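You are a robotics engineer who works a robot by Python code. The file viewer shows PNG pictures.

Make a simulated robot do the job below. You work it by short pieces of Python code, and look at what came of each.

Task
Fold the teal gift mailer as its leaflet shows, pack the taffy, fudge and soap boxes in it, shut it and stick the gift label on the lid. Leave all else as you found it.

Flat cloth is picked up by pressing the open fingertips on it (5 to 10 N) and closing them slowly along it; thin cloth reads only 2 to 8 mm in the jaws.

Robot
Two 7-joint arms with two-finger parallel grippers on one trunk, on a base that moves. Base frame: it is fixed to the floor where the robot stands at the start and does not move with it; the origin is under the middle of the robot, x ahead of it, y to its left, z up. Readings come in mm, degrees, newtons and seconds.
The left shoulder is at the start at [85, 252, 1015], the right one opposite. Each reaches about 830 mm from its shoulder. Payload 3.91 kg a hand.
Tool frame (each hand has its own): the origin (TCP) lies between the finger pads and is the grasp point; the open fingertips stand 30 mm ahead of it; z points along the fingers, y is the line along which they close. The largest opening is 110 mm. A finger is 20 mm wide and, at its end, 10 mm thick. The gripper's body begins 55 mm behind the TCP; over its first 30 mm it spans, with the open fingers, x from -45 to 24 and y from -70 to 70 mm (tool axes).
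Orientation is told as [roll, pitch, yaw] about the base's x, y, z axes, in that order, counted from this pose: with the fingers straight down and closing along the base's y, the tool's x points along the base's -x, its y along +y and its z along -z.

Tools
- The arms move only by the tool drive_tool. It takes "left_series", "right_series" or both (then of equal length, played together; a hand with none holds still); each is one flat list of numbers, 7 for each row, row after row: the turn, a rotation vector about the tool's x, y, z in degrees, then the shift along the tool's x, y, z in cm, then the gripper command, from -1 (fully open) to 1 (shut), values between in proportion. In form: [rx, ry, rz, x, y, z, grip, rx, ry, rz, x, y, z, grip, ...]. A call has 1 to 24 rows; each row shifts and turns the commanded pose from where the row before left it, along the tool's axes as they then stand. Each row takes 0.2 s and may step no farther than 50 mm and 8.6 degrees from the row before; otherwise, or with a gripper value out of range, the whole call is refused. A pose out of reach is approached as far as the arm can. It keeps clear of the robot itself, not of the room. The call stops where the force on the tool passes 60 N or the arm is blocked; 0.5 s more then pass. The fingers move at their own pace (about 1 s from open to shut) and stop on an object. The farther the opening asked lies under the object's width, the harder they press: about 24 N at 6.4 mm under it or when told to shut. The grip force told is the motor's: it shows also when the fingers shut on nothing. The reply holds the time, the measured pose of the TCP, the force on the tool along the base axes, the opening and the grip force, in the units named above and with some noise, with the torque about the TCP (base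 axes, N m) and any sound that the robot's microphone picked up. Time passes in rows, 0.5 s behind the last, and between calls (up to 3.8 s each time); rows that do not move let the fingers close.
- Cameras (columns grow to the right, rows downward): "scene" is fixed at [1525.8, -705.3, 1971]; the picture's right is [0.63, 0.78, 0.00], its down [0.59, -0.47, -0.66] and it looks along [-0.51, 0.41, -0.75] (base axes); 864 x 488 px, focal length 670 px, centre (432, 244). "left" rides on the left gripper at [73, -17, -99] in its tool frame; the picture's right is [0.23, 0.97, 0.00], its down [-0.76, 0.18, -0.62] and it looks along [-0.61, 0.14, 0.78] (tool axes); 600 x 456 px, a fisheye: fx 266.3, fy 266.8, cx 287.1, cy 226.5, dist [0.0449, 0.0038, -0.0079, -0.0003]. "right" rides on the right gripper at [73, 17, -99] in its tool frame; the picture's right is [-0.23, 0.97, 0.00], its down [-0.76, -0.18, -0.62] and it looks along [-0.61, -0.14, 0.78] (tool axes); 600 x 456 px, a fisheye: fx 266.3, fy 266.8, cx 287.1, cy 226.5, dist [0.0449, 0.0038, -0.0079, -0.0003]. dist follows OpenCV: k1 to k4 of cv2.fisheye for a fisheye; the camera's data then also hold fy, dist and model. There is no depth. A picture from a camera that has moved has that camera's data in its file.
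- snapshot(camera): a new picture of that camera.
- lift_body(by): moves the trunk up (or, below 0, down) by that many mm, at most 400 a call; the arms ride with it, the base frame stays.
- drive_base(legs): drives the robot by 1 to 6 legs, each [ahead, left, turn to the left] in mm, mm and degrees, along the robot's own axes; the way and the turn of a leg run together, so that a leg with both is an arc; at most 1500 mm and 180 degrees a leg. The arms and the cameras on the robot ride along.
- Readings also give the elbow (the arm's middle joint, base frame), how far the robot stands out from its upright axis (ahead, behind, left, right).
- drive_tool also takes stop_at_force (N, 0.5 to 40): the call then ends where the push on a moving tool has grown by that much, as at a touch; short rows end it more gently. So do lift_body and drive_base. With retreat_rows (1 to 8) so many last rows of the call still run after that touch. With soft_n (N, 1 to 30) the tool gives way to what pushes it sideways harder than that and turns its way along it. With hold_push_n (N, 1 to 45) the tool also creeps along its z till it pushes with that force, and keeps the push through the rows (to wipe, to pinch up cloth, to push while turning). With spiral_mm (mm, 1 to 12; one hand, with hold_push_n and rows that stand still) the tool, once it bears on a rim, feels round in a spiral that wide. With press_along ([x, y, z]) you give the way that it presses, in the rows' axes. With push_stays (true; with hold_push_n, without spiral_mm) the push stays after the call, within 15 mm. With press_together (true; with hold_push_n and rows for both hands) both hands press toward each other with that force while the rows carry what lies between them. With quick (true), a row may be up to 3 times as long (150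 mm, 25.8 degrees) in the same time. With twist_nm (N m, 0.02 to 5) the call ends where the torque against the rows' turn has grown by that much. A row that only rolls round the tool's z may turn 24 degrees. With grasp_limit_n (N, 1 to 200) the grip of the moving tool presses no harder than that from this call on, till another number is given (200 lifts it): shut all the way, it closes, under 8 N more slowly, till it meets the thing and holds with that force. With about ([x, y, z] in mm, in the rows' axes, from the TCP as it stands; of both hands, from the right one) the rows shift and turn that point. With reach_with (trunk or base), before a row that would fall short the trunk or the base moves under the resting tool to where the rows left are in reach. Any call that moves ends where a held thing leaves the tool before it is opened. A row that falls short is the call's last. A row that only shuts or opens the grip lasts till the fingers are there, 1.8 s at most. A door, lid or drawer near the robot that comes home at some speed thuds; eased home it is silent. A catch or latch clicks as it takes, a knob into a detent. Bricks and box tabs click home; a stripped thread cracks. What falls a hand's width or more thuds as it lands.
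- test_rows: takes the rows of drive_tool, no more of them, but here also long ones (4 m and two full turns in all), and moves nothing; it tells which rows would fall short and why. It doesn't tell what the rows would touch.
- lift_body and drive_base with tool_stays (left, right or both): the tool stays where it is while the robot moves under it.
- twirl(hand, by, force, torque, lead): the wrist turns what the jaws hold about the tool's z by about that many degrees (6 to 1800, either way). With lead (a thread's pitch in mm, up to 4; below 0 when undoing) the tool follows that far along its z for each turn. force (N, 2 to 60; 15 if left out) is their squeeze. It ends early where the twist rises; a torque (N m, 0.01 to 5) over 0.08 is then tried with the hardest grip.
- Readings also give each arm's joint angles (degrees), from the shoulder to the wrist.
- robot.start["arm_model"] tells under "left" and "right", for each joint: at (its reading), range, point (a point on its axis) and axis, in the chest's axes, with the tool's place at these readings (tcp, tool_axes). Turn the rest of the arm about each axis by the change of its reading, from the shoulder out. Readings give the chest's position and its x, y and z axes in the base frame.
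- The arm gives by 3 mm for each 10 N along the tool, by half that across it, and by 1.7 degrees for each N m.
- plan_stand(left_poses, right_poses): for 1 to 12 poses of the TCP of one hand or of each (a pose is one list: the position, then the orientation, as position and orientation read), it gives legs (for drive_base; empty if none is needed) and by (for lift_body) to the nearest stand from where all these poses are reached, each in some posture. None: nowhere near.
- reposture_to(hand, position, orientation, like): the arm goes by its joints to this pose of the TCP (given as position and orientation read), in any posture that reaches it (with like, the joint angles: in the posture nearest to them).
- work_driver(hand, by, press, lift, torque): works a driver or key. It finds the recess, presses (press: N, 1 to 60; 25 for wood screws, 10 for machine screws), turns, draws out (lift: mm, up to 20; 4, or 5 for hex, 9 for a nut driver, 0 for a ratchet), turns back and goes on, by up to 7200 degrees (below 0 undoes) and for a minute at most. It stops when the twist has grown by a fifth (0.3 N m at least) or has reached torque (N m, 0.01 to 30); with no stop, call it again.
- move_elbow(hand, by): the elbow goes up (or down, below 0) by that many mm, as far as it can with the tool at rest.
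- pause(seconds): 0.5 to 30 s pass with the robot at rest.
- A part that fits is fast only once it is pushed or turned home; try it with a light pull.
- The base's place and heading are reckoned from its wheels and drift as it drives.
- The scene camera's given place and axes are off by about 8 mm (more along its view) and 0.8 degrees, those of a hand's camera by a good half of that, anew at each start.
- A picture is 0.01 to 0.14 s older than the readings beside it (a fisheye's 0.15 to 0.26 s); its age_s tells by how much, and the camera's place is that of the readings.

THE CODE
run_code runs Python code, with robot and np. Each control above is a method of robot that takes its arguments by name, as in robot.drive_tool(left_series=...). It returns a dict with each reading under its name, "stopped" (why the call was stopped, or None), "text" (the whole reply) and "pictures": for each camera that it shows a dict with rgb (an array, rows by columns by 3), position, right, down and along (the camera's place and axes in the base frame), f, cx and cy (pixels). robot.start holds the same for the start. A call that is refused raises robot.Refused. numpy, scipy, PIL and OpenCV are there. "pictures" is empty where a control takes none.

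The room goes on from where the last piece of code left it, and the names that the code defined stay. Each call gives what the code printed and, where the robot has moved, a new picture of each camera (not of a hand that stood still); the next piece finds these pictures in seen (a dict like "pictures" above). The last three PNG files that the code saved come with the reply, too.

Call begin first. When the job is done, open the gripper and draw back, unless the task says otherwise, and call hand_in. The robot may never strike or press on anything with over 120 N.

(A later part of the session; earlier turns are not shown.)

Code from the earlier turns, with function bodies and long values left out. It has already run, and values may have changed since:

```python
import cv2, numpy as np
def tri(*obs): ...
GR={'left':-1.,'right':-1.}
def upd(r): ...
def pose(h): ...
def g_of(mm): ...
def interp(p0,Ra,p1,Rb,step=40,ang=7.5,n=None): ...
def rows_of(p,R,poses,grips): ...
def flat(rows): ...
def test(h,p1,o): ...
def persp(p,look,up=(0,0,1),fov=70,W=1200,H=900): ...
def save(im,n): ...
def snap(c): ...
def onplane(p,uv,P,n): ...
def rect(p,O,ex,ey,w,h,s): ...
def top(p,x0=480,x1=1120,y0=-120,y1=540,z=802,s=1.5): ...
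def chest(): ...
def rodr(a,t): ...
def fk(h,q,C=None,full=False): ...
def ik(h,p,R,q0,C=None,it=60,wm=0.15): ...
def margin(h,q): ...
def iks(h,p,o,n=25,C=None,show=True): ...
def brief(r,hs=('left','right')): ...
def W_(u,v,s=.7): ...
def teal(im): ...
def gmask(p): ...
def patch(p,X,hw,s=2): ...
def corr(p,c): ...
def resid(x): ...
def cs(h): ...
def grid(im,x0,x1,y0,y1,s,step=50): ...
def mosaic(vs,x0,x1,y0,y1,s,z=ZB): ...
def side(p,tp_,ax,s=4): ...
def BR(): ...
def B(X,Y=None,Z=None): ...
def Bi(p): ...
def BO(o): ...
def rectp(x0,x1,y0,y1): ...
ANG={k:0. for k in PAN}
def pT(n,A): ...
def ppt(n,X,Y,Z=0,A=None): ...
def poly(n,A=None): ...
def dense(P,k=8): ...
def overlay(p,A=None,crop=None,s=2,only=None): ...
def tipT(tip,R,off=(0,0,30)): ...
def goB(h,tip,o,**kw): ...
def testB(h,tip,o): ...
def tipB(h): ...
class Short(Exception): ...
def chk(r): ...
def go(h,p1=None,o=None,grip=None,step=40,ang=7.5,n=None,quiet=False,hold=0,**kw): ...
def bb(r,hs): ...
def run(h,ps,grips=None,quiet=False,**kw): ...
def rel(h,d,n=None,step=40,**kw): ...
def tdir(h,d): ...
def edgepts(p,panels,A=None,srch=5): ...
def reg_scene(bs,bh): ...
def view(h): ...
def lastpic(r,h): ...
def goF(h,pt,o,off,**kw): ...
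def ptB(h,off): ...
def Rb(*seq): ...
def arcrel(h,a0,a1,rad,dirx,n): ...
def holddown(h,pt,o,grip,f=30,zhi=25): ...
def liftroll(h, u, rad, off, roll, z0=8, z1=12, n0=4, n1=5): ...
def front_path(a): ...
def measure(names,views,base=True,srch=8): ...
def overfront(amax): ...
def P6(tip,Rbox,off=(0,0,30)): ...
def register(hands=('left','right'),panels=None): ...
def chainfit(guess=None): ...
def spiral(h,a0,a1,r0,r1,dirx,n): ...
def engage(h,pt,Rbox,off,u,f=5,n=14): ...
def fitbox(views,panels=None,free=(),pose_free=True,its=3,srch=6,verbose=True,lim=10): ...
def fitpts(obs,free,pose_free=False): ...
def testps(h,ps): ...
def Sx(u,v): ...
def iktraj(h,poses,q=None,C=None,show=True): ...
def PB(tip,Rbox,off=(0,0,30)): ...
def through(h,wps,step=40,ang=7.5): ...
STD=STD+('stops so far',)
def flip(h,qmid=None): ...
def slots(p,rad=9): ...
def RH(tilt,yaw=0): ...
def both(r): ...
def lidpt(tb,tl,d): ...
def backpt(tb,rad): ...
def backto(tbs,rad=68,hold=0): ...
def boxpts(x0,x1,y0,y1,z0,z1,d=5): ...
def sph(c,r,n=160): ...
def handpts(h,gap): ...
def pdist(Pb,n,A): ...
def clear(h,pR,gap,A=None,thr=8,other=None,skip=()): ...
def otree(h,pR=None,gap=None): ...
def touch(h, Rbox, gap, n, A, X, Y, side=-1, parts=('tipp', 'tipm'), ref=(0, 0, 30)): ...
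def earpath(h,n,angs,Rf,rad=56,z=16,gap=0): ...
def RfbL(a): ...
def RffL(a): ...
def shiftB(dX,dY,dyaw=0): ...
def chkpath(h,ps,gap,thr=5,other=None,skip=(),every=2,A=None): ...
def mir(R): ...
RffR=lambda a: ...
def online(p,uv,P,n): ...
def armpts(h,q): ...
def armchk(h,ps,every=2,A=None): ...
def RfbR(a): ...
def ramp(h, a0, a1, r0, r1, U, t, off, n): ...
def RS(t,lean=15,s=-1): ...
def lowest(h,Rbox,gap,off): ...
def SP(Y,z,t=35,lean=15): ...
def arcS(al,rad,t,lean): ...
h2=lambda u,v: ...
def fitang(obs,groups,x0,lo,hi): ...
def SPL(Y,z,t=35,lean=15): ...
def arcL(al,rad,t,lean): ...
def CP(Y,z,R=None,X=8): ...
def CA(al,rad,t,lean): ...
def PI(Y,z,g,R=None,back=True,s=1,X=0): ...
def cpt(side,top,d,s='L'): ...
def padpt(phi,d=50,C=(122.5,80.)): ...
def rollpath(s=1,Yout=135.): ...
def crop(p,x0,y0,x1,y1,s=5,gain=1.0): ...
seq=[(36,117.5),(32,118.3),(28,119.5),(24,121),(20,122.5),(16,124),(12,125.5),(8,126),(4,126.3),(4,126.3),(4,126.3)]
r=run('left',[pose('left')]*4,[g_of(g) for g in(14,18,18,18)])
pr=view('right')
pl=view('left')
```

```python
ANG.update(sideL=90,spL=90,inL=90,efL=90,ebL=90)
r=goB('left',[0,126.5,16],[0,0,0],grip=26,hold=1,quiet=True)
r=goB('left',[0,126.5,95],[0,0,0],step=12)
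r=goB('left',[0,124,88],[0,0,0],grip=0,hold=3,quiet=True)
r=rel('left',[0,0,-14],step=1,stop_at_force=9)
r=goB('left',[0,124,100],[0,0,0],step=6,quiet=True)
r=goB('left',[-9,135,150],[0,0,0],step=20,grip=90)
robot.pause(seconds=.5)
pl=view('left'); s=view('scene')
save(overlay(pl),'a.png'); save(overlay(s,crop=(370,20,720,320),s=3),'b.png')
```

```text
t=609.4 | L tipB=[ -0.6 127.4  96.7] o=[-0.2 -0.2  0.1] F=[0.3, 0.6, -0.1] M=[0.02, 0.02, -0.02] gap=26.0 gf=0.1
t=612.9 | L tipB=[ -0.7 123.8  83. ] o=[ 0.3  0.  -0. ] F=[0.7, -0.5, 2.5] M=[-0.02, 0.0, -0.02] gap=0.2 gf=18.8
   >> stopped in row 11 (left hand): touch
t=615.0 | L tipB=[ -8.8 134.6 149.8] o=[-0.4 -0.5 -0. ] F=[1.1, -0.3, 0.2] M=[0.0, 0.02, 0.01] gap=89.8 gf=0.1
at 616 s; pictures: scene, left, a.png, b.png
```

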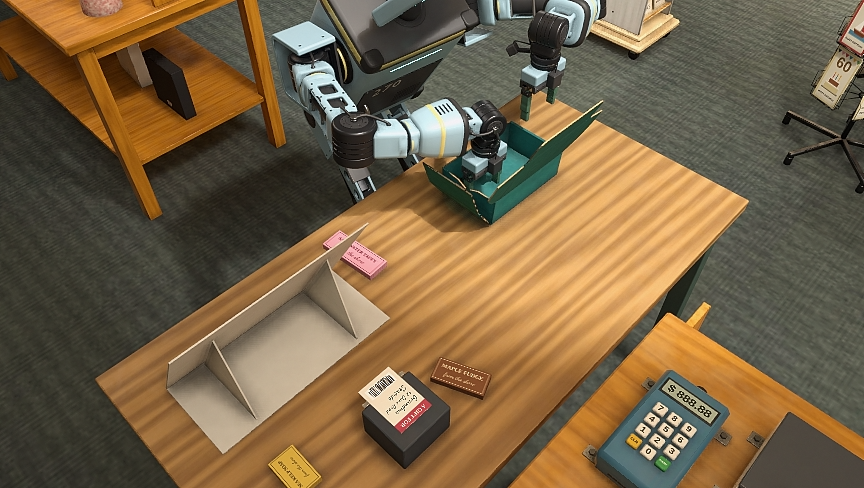

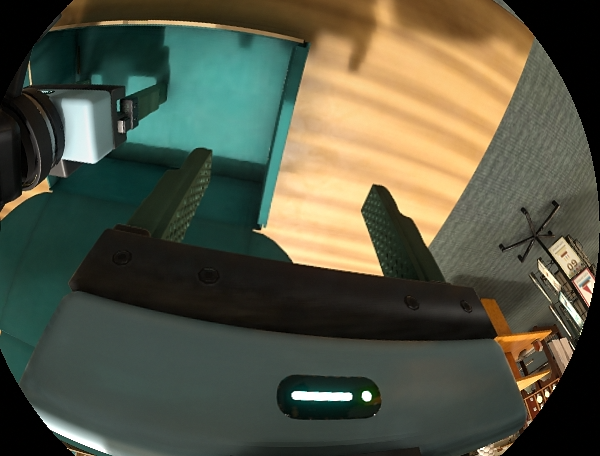

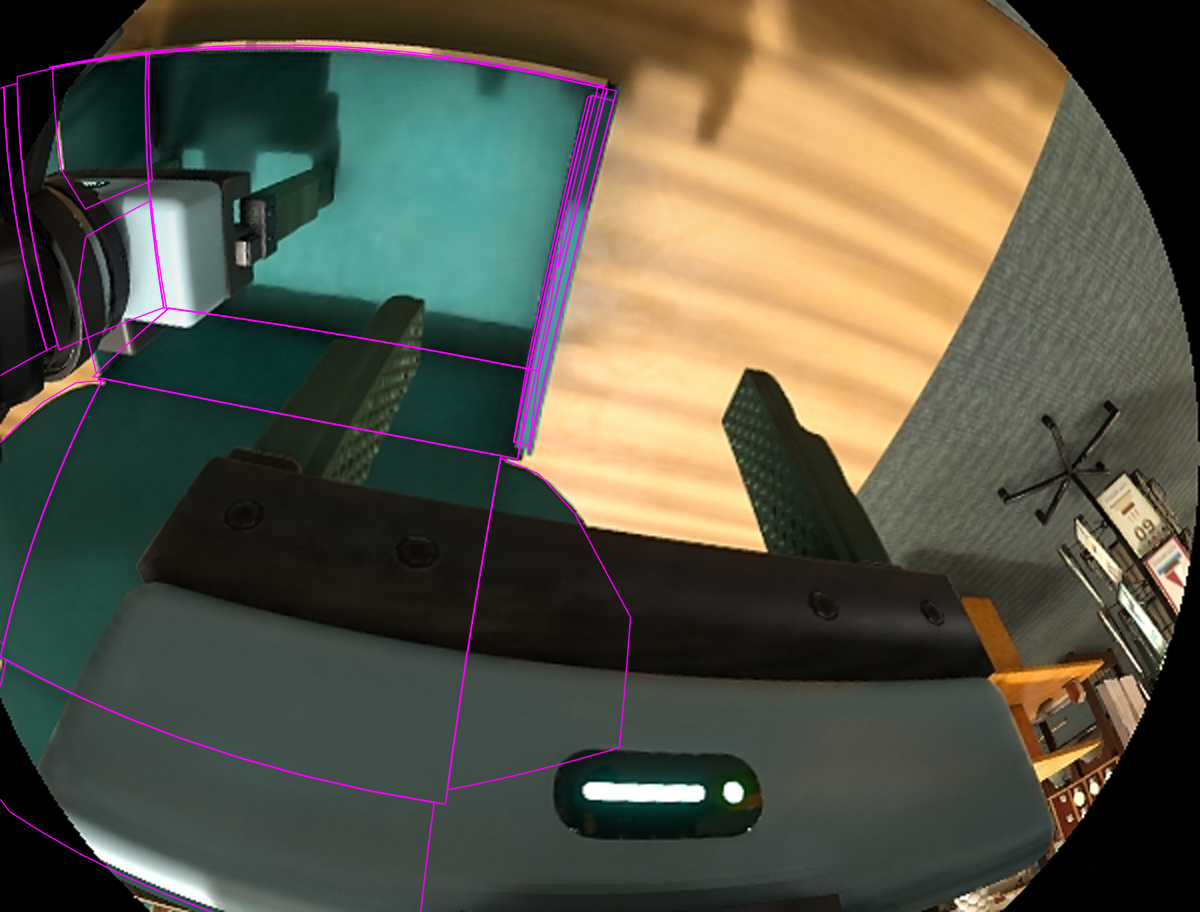

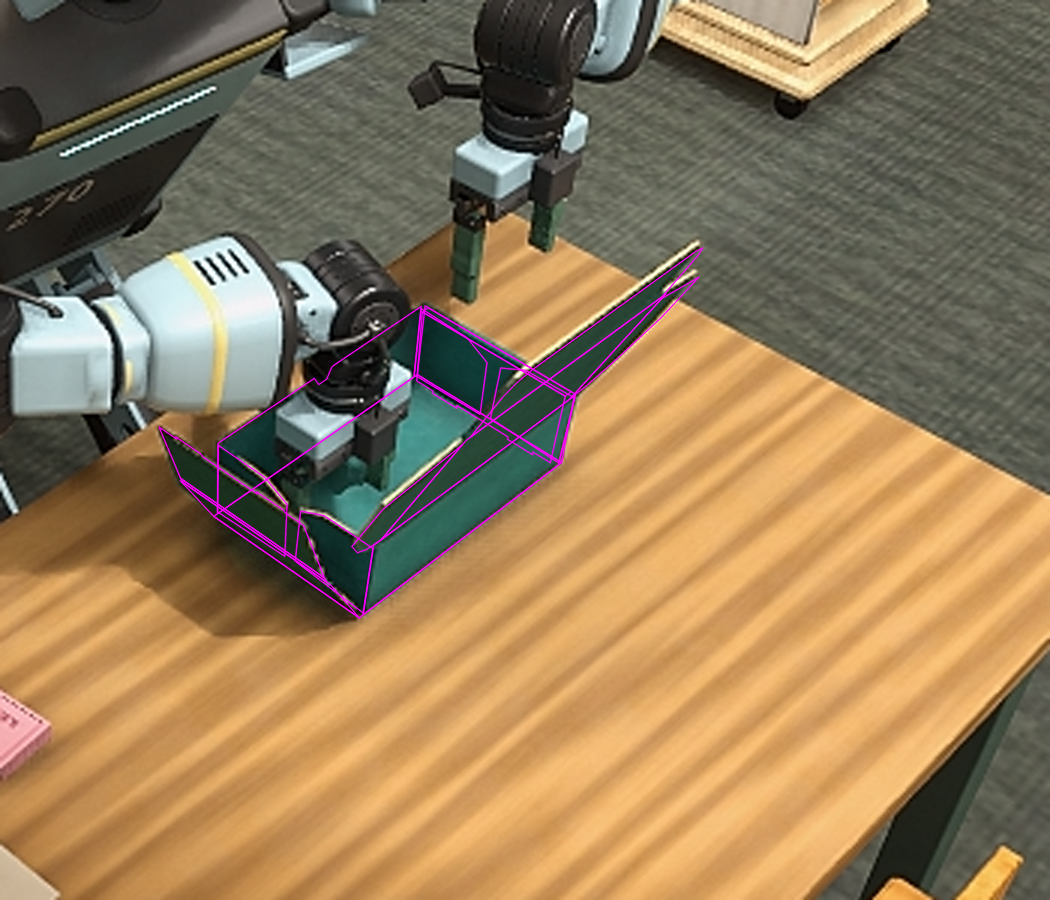

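```python
SR=['sideR','spR','inR']
rel('right',[0,0,14],step=4,quiet=True)
ps=through('right',[PB([-9,-55,110],Rb()),PB([-9,-70,185],Rb()),PB([-5,-170,195],RS(10,0)),PI(-235,175,64,RS(20,0),s=-1),PI(-205,112,64,RS(26,0),s=-1)],step=22,ang=5)
print(chkpath('right',ps[3:],90,thr=10,other=otree('left')),armchk('right',ps),testps('right',ps))
print(cpt(59.4,11,45,'R'))
```

```text
{('tipp', 'inR'): 3, ('fingp', 'inR'): 1} {'stand': 99, 'table': 143, 'box': 36, 'margin': 13} every row is in reach
[-189.7  116.6]
at 617 s; pictures: scene
```

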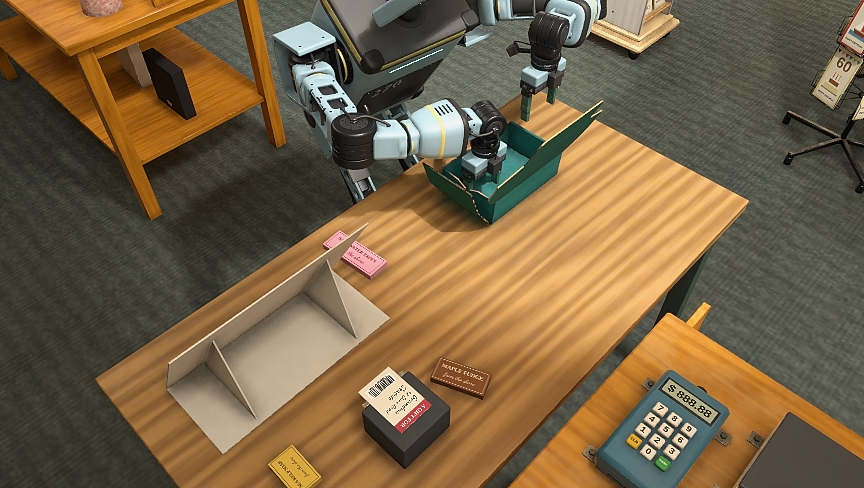

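```python
run('right',through('right',[PB([-9,-55,110],Rb()),PB([-9,-70,185],Rb())],step=22,ang=5),quiet=True)
GR['right']=g_of(64)
ps=through('right',[PB([-5,-170,195],RS(10,0)),PI(-235,175,64,RS(20,0),s=-1),PI(-205,112,64,RS(26,0),s=-1)],step=22,ang=5)
print(chkpath('right',ps,64,thr=15))
run('right',ps)
goB('left',[-9,55,120],[0,0,0],step=20,quiet=True)
r=holddown('left',[-9,55],[0,0,0],90,f=26,zhi=25)
robot.pause(seconds=.5)
pr=view('right'); pl=view('left'); print(slots(pl))
save(overlay(pr),'a.png'); save(overlay(pl),'b.png')
```

```text
{('fingp', 'inR'): 14}
t=622.4 | R tipB=[  -3.2 -243.4   94.9] o=[25.8  0.1 -0.2] F=[0.1, -0.1, -0.2] M=[0.01, 0.01, 0.02] gap=63.5 gf=0.0
t=630.0 | L tipB=[-6.8 53.9  2.7] o=[-0.1 -0.1  0.1] F=[-2.7, 3.5, 26.8] M=[0.16, 0.14, -0.01] gap=89.7 gf=0.1
[]
at 631 s; pictures: scene, right, left, a.png, b.png
```

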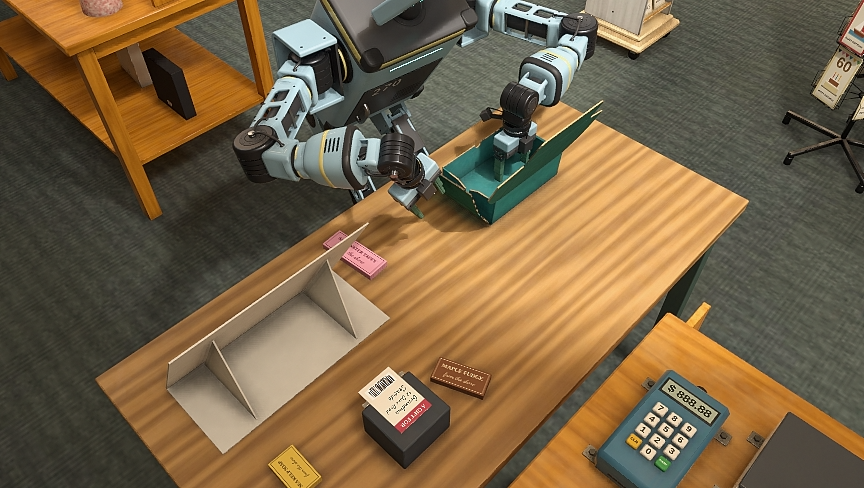

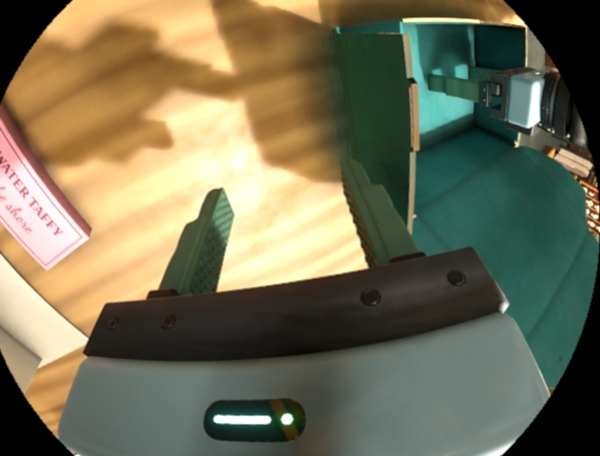

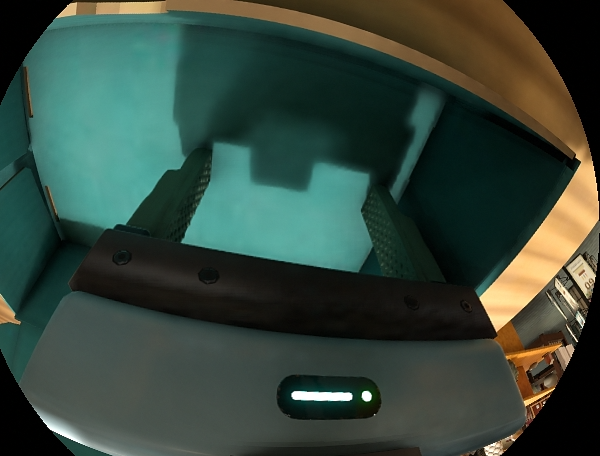

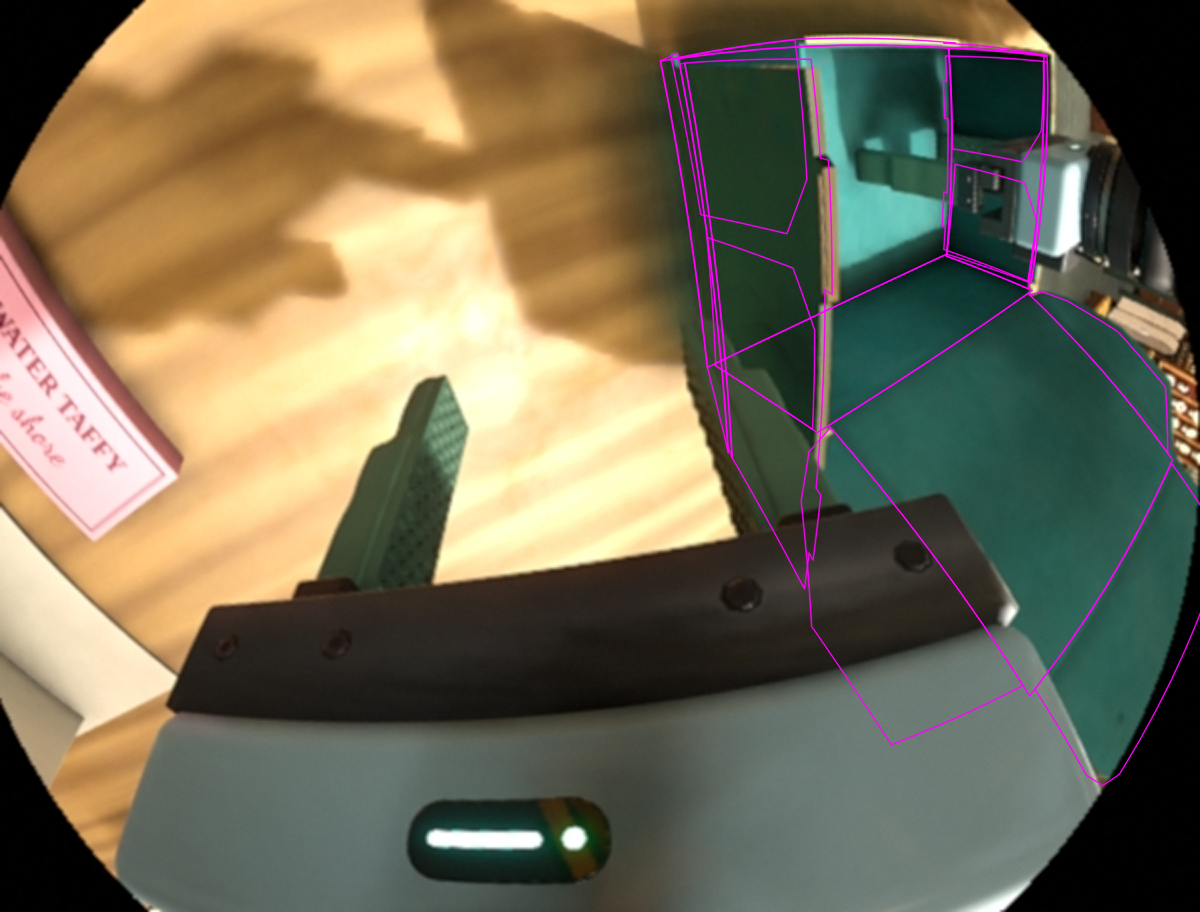

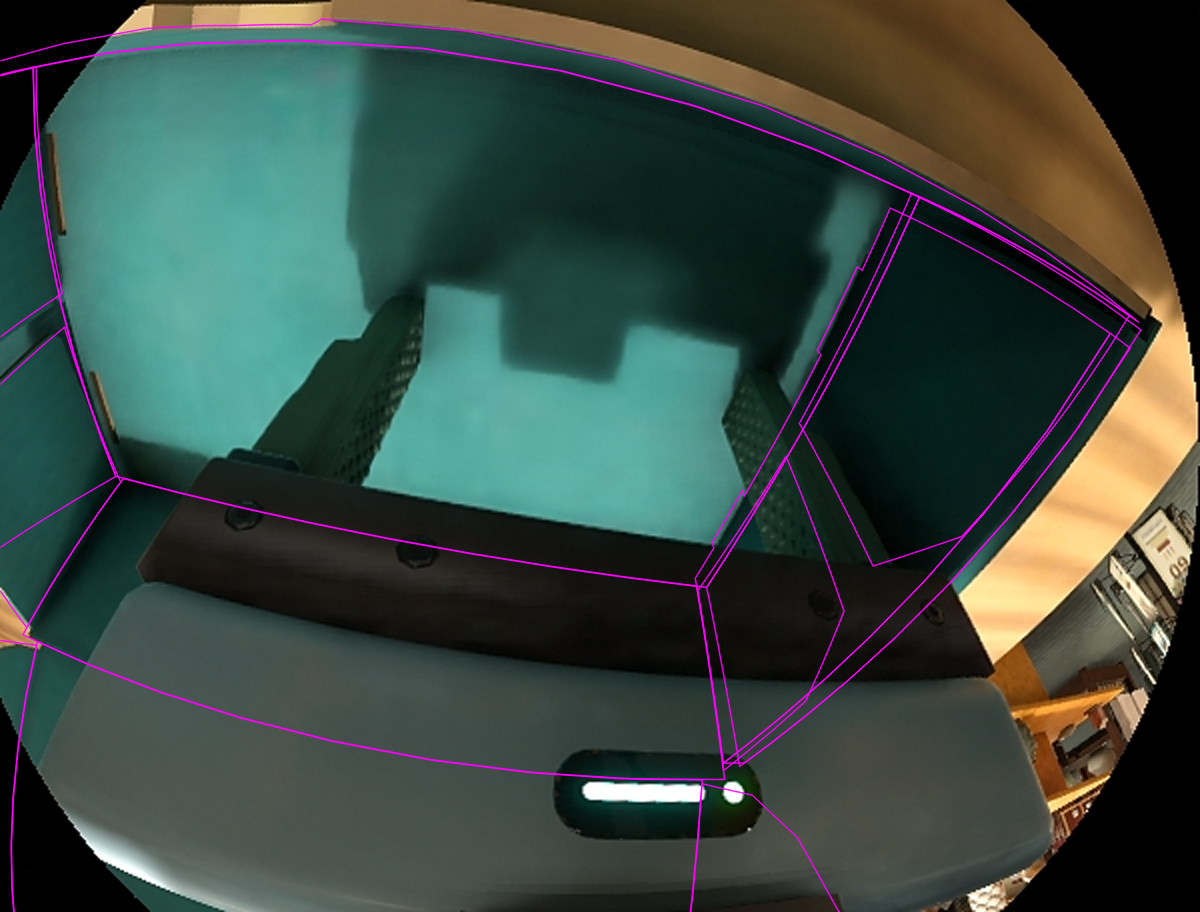

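```python
us=np.linspace(0,1,23)
st=[(np.interp(u,[0,.5,1],[59.4,82,91]),np.interp(u,[0,.5,1],[11,40,91])) for u in us]
arc=[PI(-197,115,64,RS(26,0),s=-1)]+[PI(*cpt(a,b,45,'R'),64,RS(26*max(0,1-u*1.5),0),s=-1) for u,(a,b) in zip(us,st)]
print([np.round(cpt(a,b,45,'R')).tolist() for a,b in st[::3]])
print(armchk('right',arc),chkpath('right',arc,64,other=otree('left'),skip=SR),testps('right',arc))
r=run('right',arc); print(ptB('right',(0,42,30)))
ANG.update(sideR=91,spR=45,inR=45); save(overlay(view('right')),'a.png'); save(overlay(view('left')),'b.png')
```

```text
[[-190.0, 117.0], [-170.0, 124.0], [-150.0, 127.0], [-130.0, 127.0], [-112.0, 122.0], [-98.0, 113.0], [-87.0, 101.0], [-80.0, 88.0]]
{'stand': 105, 'table': 152, 'box': 81, 'margin': 18} {} every row is in reach
t=635.8 | R tipB=[  -0.8 -120.5   83. ] o=[0.  0.  0.1] F=[-0.1, -2.7, 3.0] M=[0.04, 0.03, -0.01] gap=63.1 gf=0.1
[ -0.8 -78.5  83. ]
at 636 s; pictures: scene, right, a.png, b.png
```

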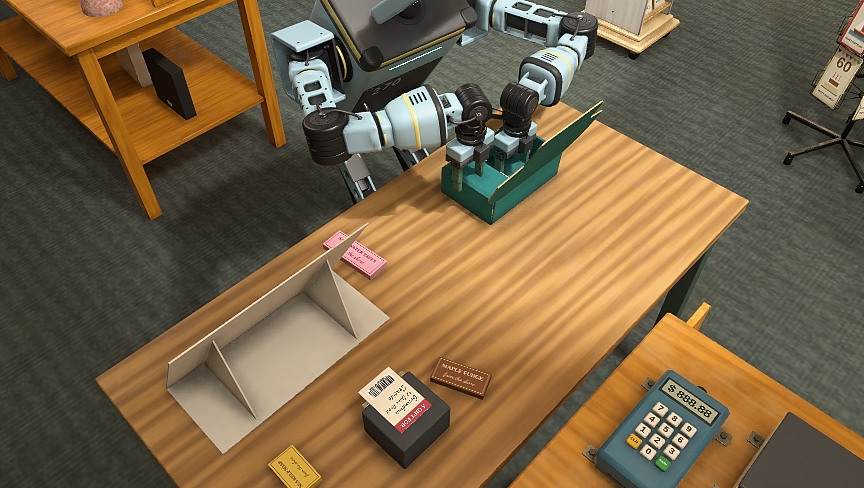

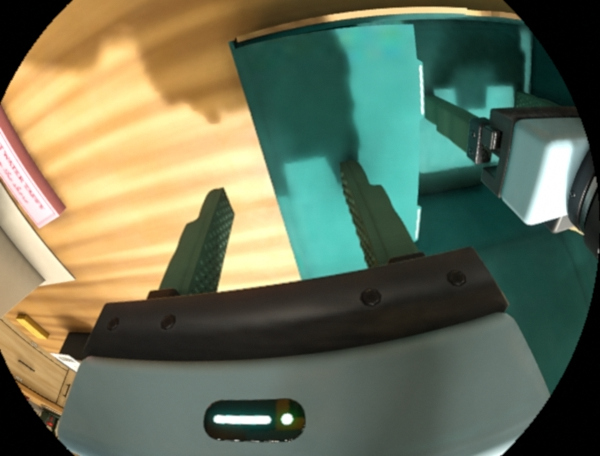

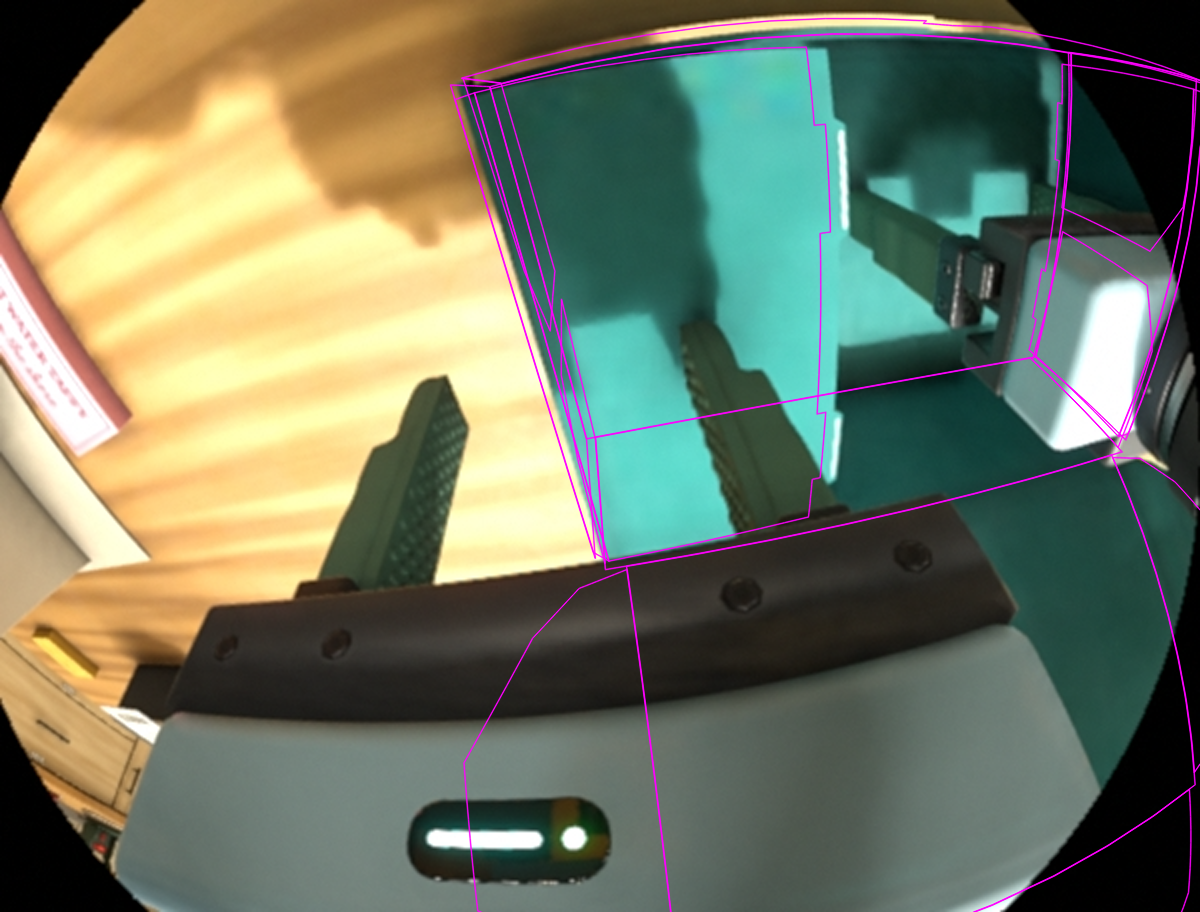

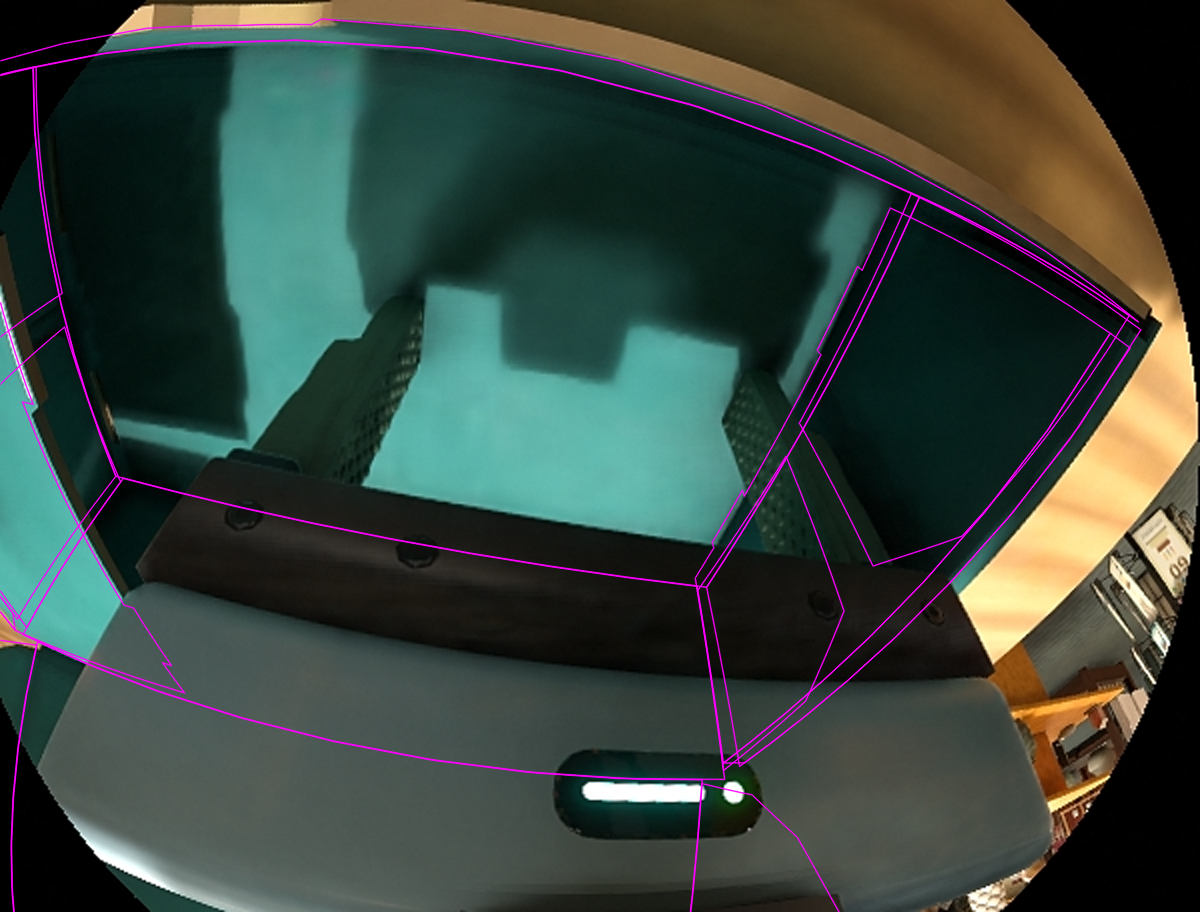

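```python
ps,G=rollpath(-1); ps=ps[:-1]; G=G[:-1]
r=run('right',ps+ps[-1:],[g_of(g) for g in G+G[-1:]])
r=run('right',[PB([0,-c,z],Rb()) for c,z in((119,32),(117.5,31),(116,30),(116,30))],[g_of(g) for g in(32,36,40,40)])
r=run('right',through('right',[PB([0,-116,14],Rb())],step=3),stop_at_force=6)
pr=view('right'); pl=view('left')
save(crop(pr,150,0,400,250,4,1.6),'b.png'); save(crop(pl,0,10,160,310,4,1.8),'c.png')
```

```text
t=639.2 | R tipB=[  -0.5 -119.4   33.3] o=[0.3 0.1 0.1] F=[0.6, 4.4, 2.5] M=[0.12, -0.02, -0.01] gap=29.2 gf=1.8
t=640.1 | R tipB=[   1.1 -118.3   29.7] o=[-0.1 -0.2  0.1] F=[-0.6, 1.7, 1.9] M=[0.06, 0.0, 0.0] gap=39.8 gf=0.5
t=641.8 | R tipB=[  -0.9 -114.3   14.5] o=[-0.1 -0.2  0.1] F=[0.2, 1.6, 1.2] M=[0.05, -0.08, 0.03] gap=39.9 gf=0.5
at 642 s; pictures: scene, right, b.png, c.png
```

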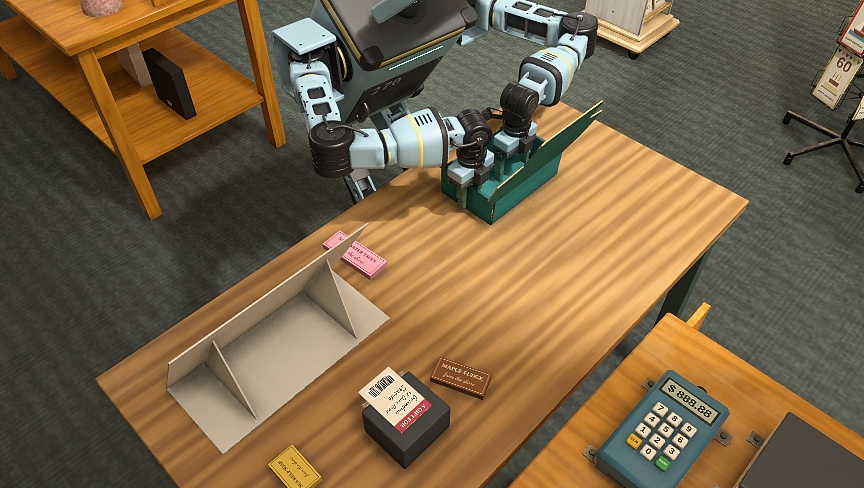

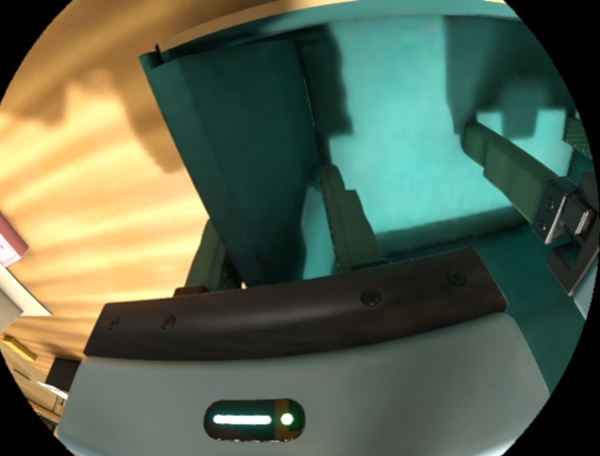

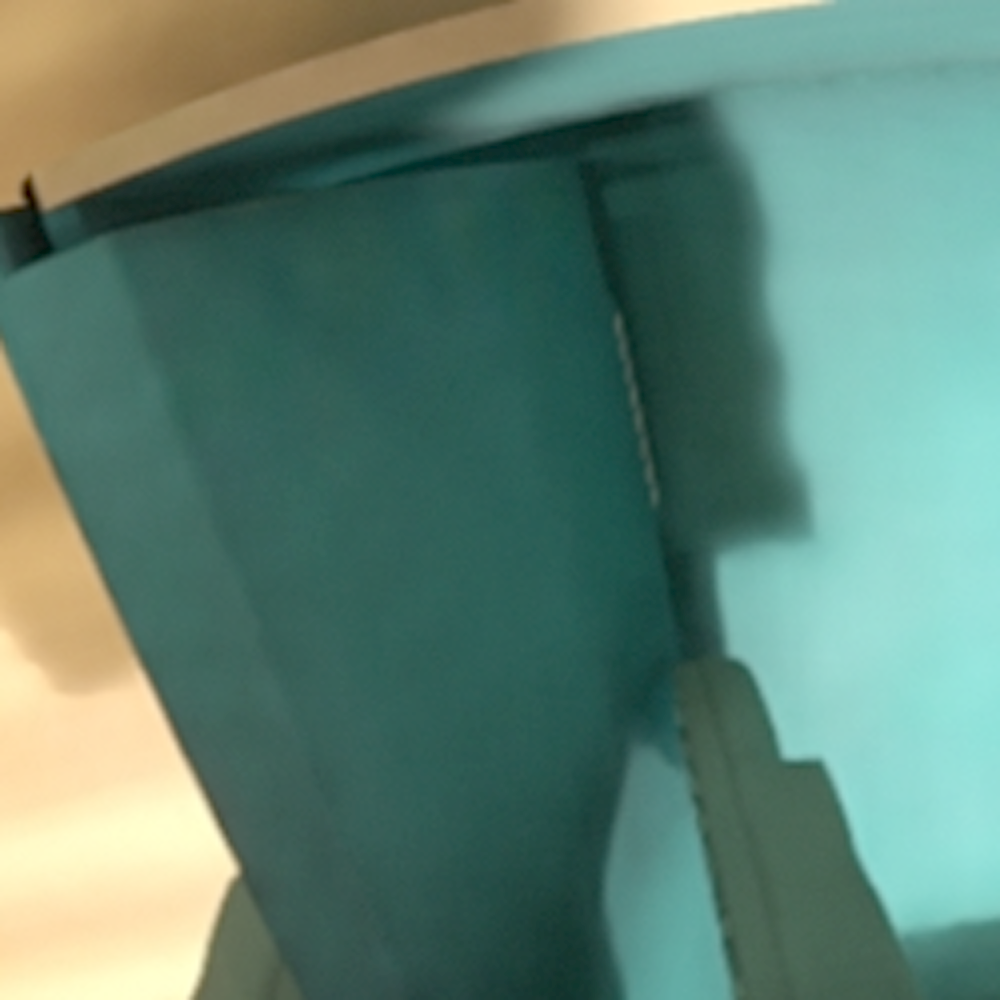

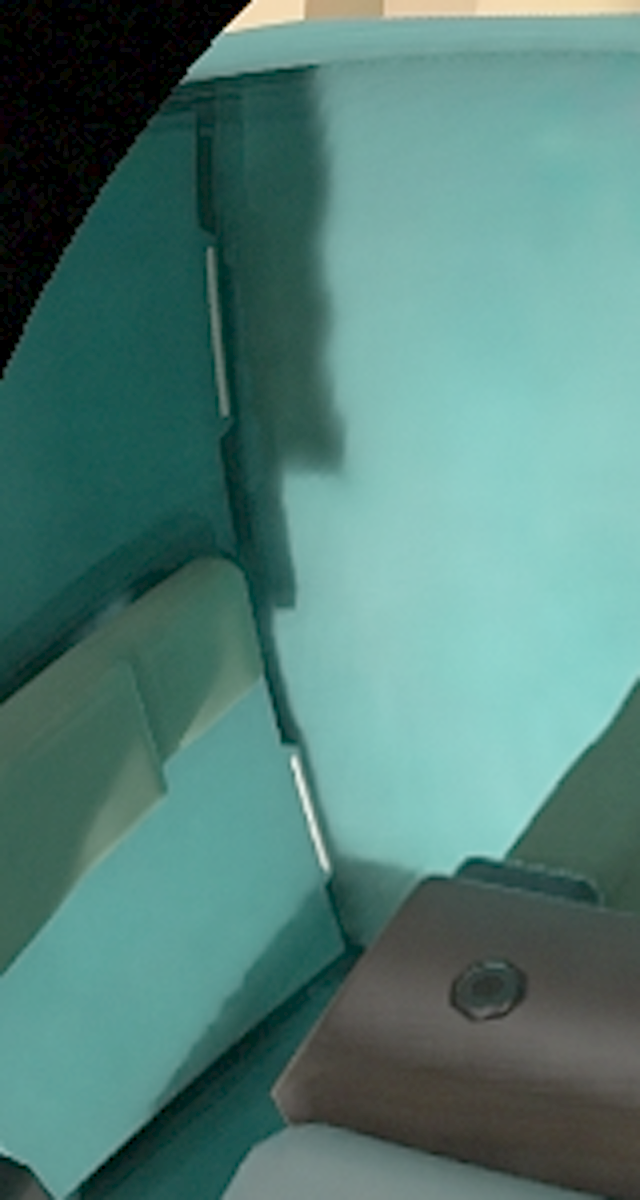

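```python
seq=[(36,116.5),(32,117.8),(28,119.3),(24,121),(20,122.5),(16,124),(12,125.3),(8,125.8),(4,126),(4,126),(4,126)]
r=run('right',[PB([0,-c,14+min(1.0,.3*i)],Rb()) for i,(g,c) in enumerate(seq)],[g_of(g) for g,c in seq],stop_at_force=16)
both(r)
if not r['stopped']:
    r=run('right',[pose('right')]*4,[g_of(g) for g in(14,18,18,18)])
pr=view('right'); pl=view('left')
save(crop(pr,150,0,400,250,4,1.6),'b.png'); save(crop(pl,0,10,160,310,4,1.8),'c.png')
```

```text
t=644.3 | R tipB=[  -0.2 -125.    16.4] o=[0.5 0.4 0.1] F=[-1.1, 4.5, 3.4] M=[0.28, -0.03, 0.03] gap=9.6 gf=14.5
t=644.3 | L tipB=[-7.  53.4  3.3] o=[-0.1 -0.2  0.1] F=[-1.1, -2.3, 24.0] M=[0.19, 0.11, -0.03] gap=89.7 gf=0.0 | R tipB=[  -0.2 -125.    16.4] o=[0.5 0.4 0.1] F=[-1.1, 4.5, 3.4] M=[0.28, -0.03, 0.03] gap=9.6 gf=14.5
   chest [210.7, 189.3, 1035.5] elbows [545.7, 547.6, 1032.3] [533.7, -197.1, 1037.1]
t=646.9 | R tipB=[   1.5 -125.4   15.9] o=[-0.1  0.1 -0.5] F=[0.7, -0.8, 0.2] M=[-0.01, -0.03, 0.01] gap=17.3 gf=0.1
at 647 s; pictures: scene, right, b.png, c.png
```

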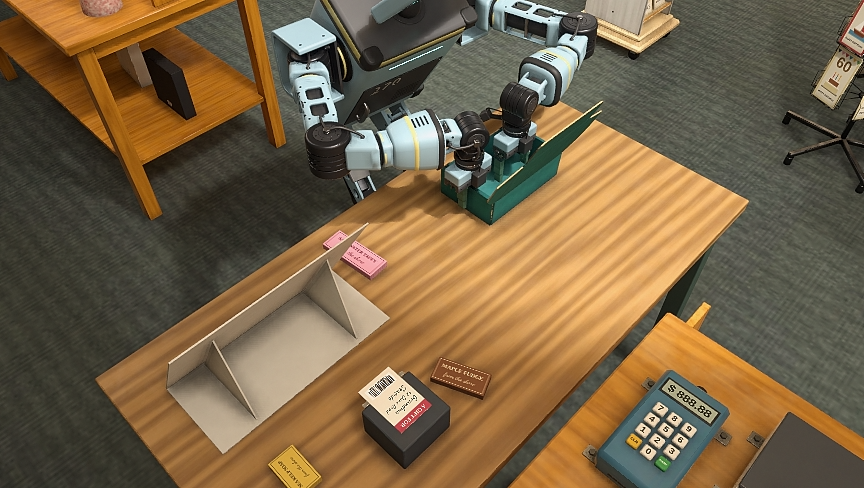

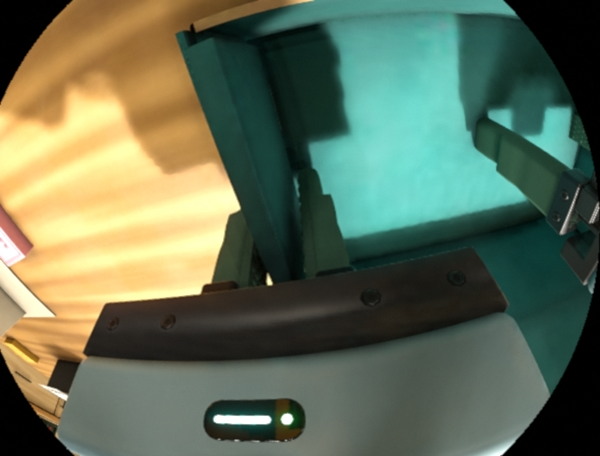

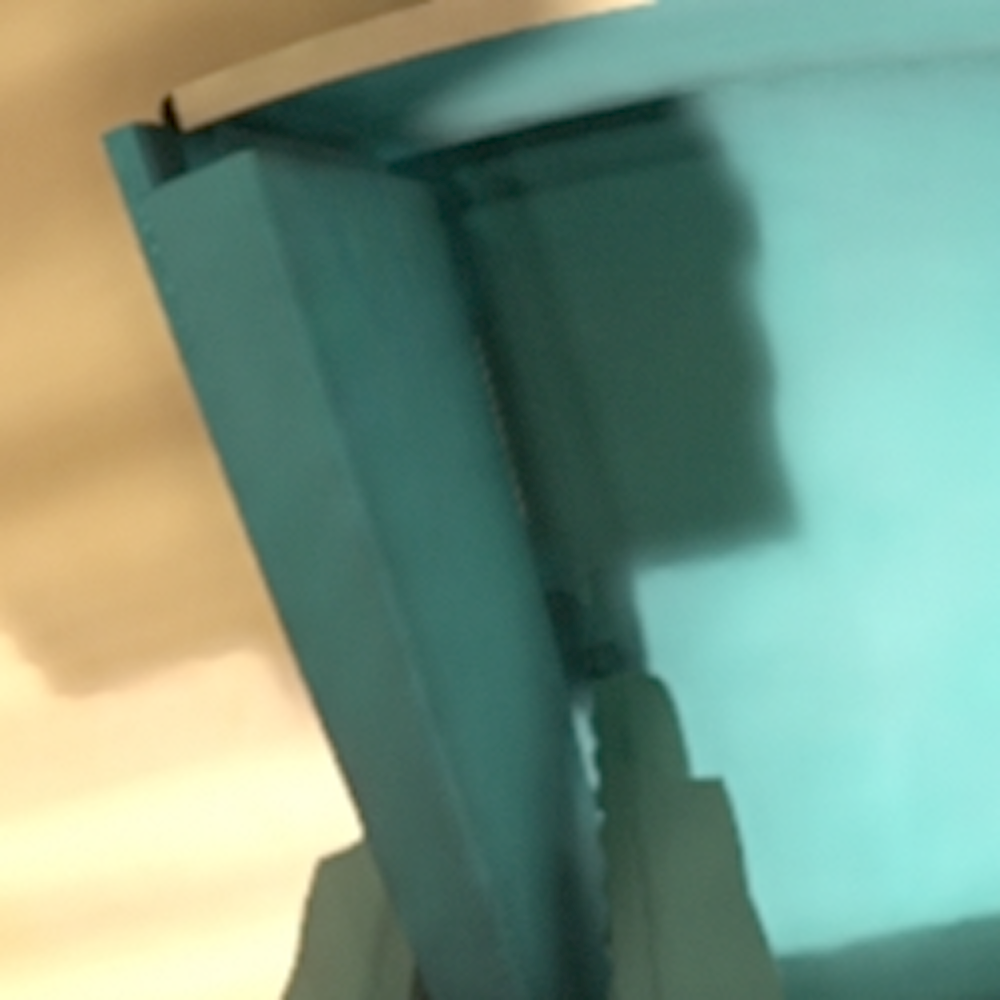

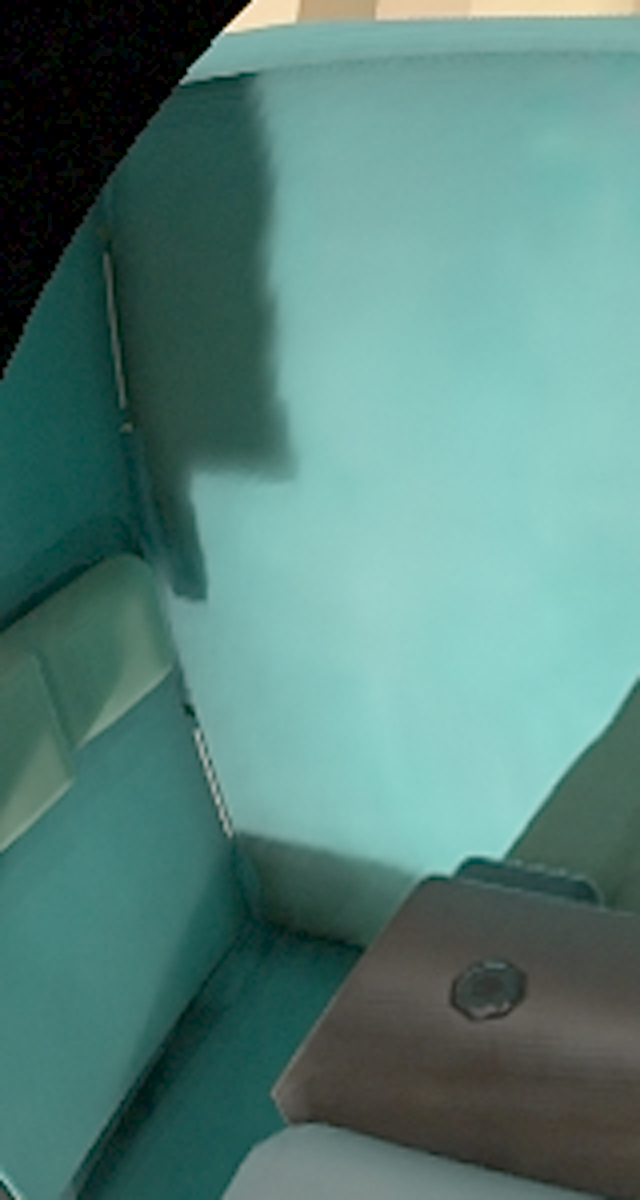

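```python
r=run('right',[PB([0,-126,z],Rb()) for z in(14,12,11,11,11,11,11,11,11)],[g_of(g) for g in(18,18,18,14,10,5,0,0,0)],stop_at_force=16)
pl=view('left'); save(crop(pl,0,10,160,310,4,1.8),'a.png')
r=run('right',[pose('right')]*4,[g_of(g) for g in(14,18,18,18)])
pr=view('right'); pl=view('left')
save(crop(pr,150,0,400,250,4,1.6),'b.png'); save(crop(pl,0,10,160,310,4,1.8),'c.png')
```

```text
t=649.3 | R tipB=[   0.9 -125.8    9.7] o=[ 0.  -0.1  0.6] F=[-2.5, 4.1, 0.3] M=[-0.14, -0.15, -0.01] gap=9.1 gf=24.4
t=651.0 | R tipB=[   0.2 -125.8    8. ] o=[ 0.  -0.2  0.6] F=[0.1, 0.4, 0.9] M=[0.01, 0.0, 0.02] gap=17.9 gf=0.0
at 651 s; pictures: scene, right, a.png, b.png, c.png
```

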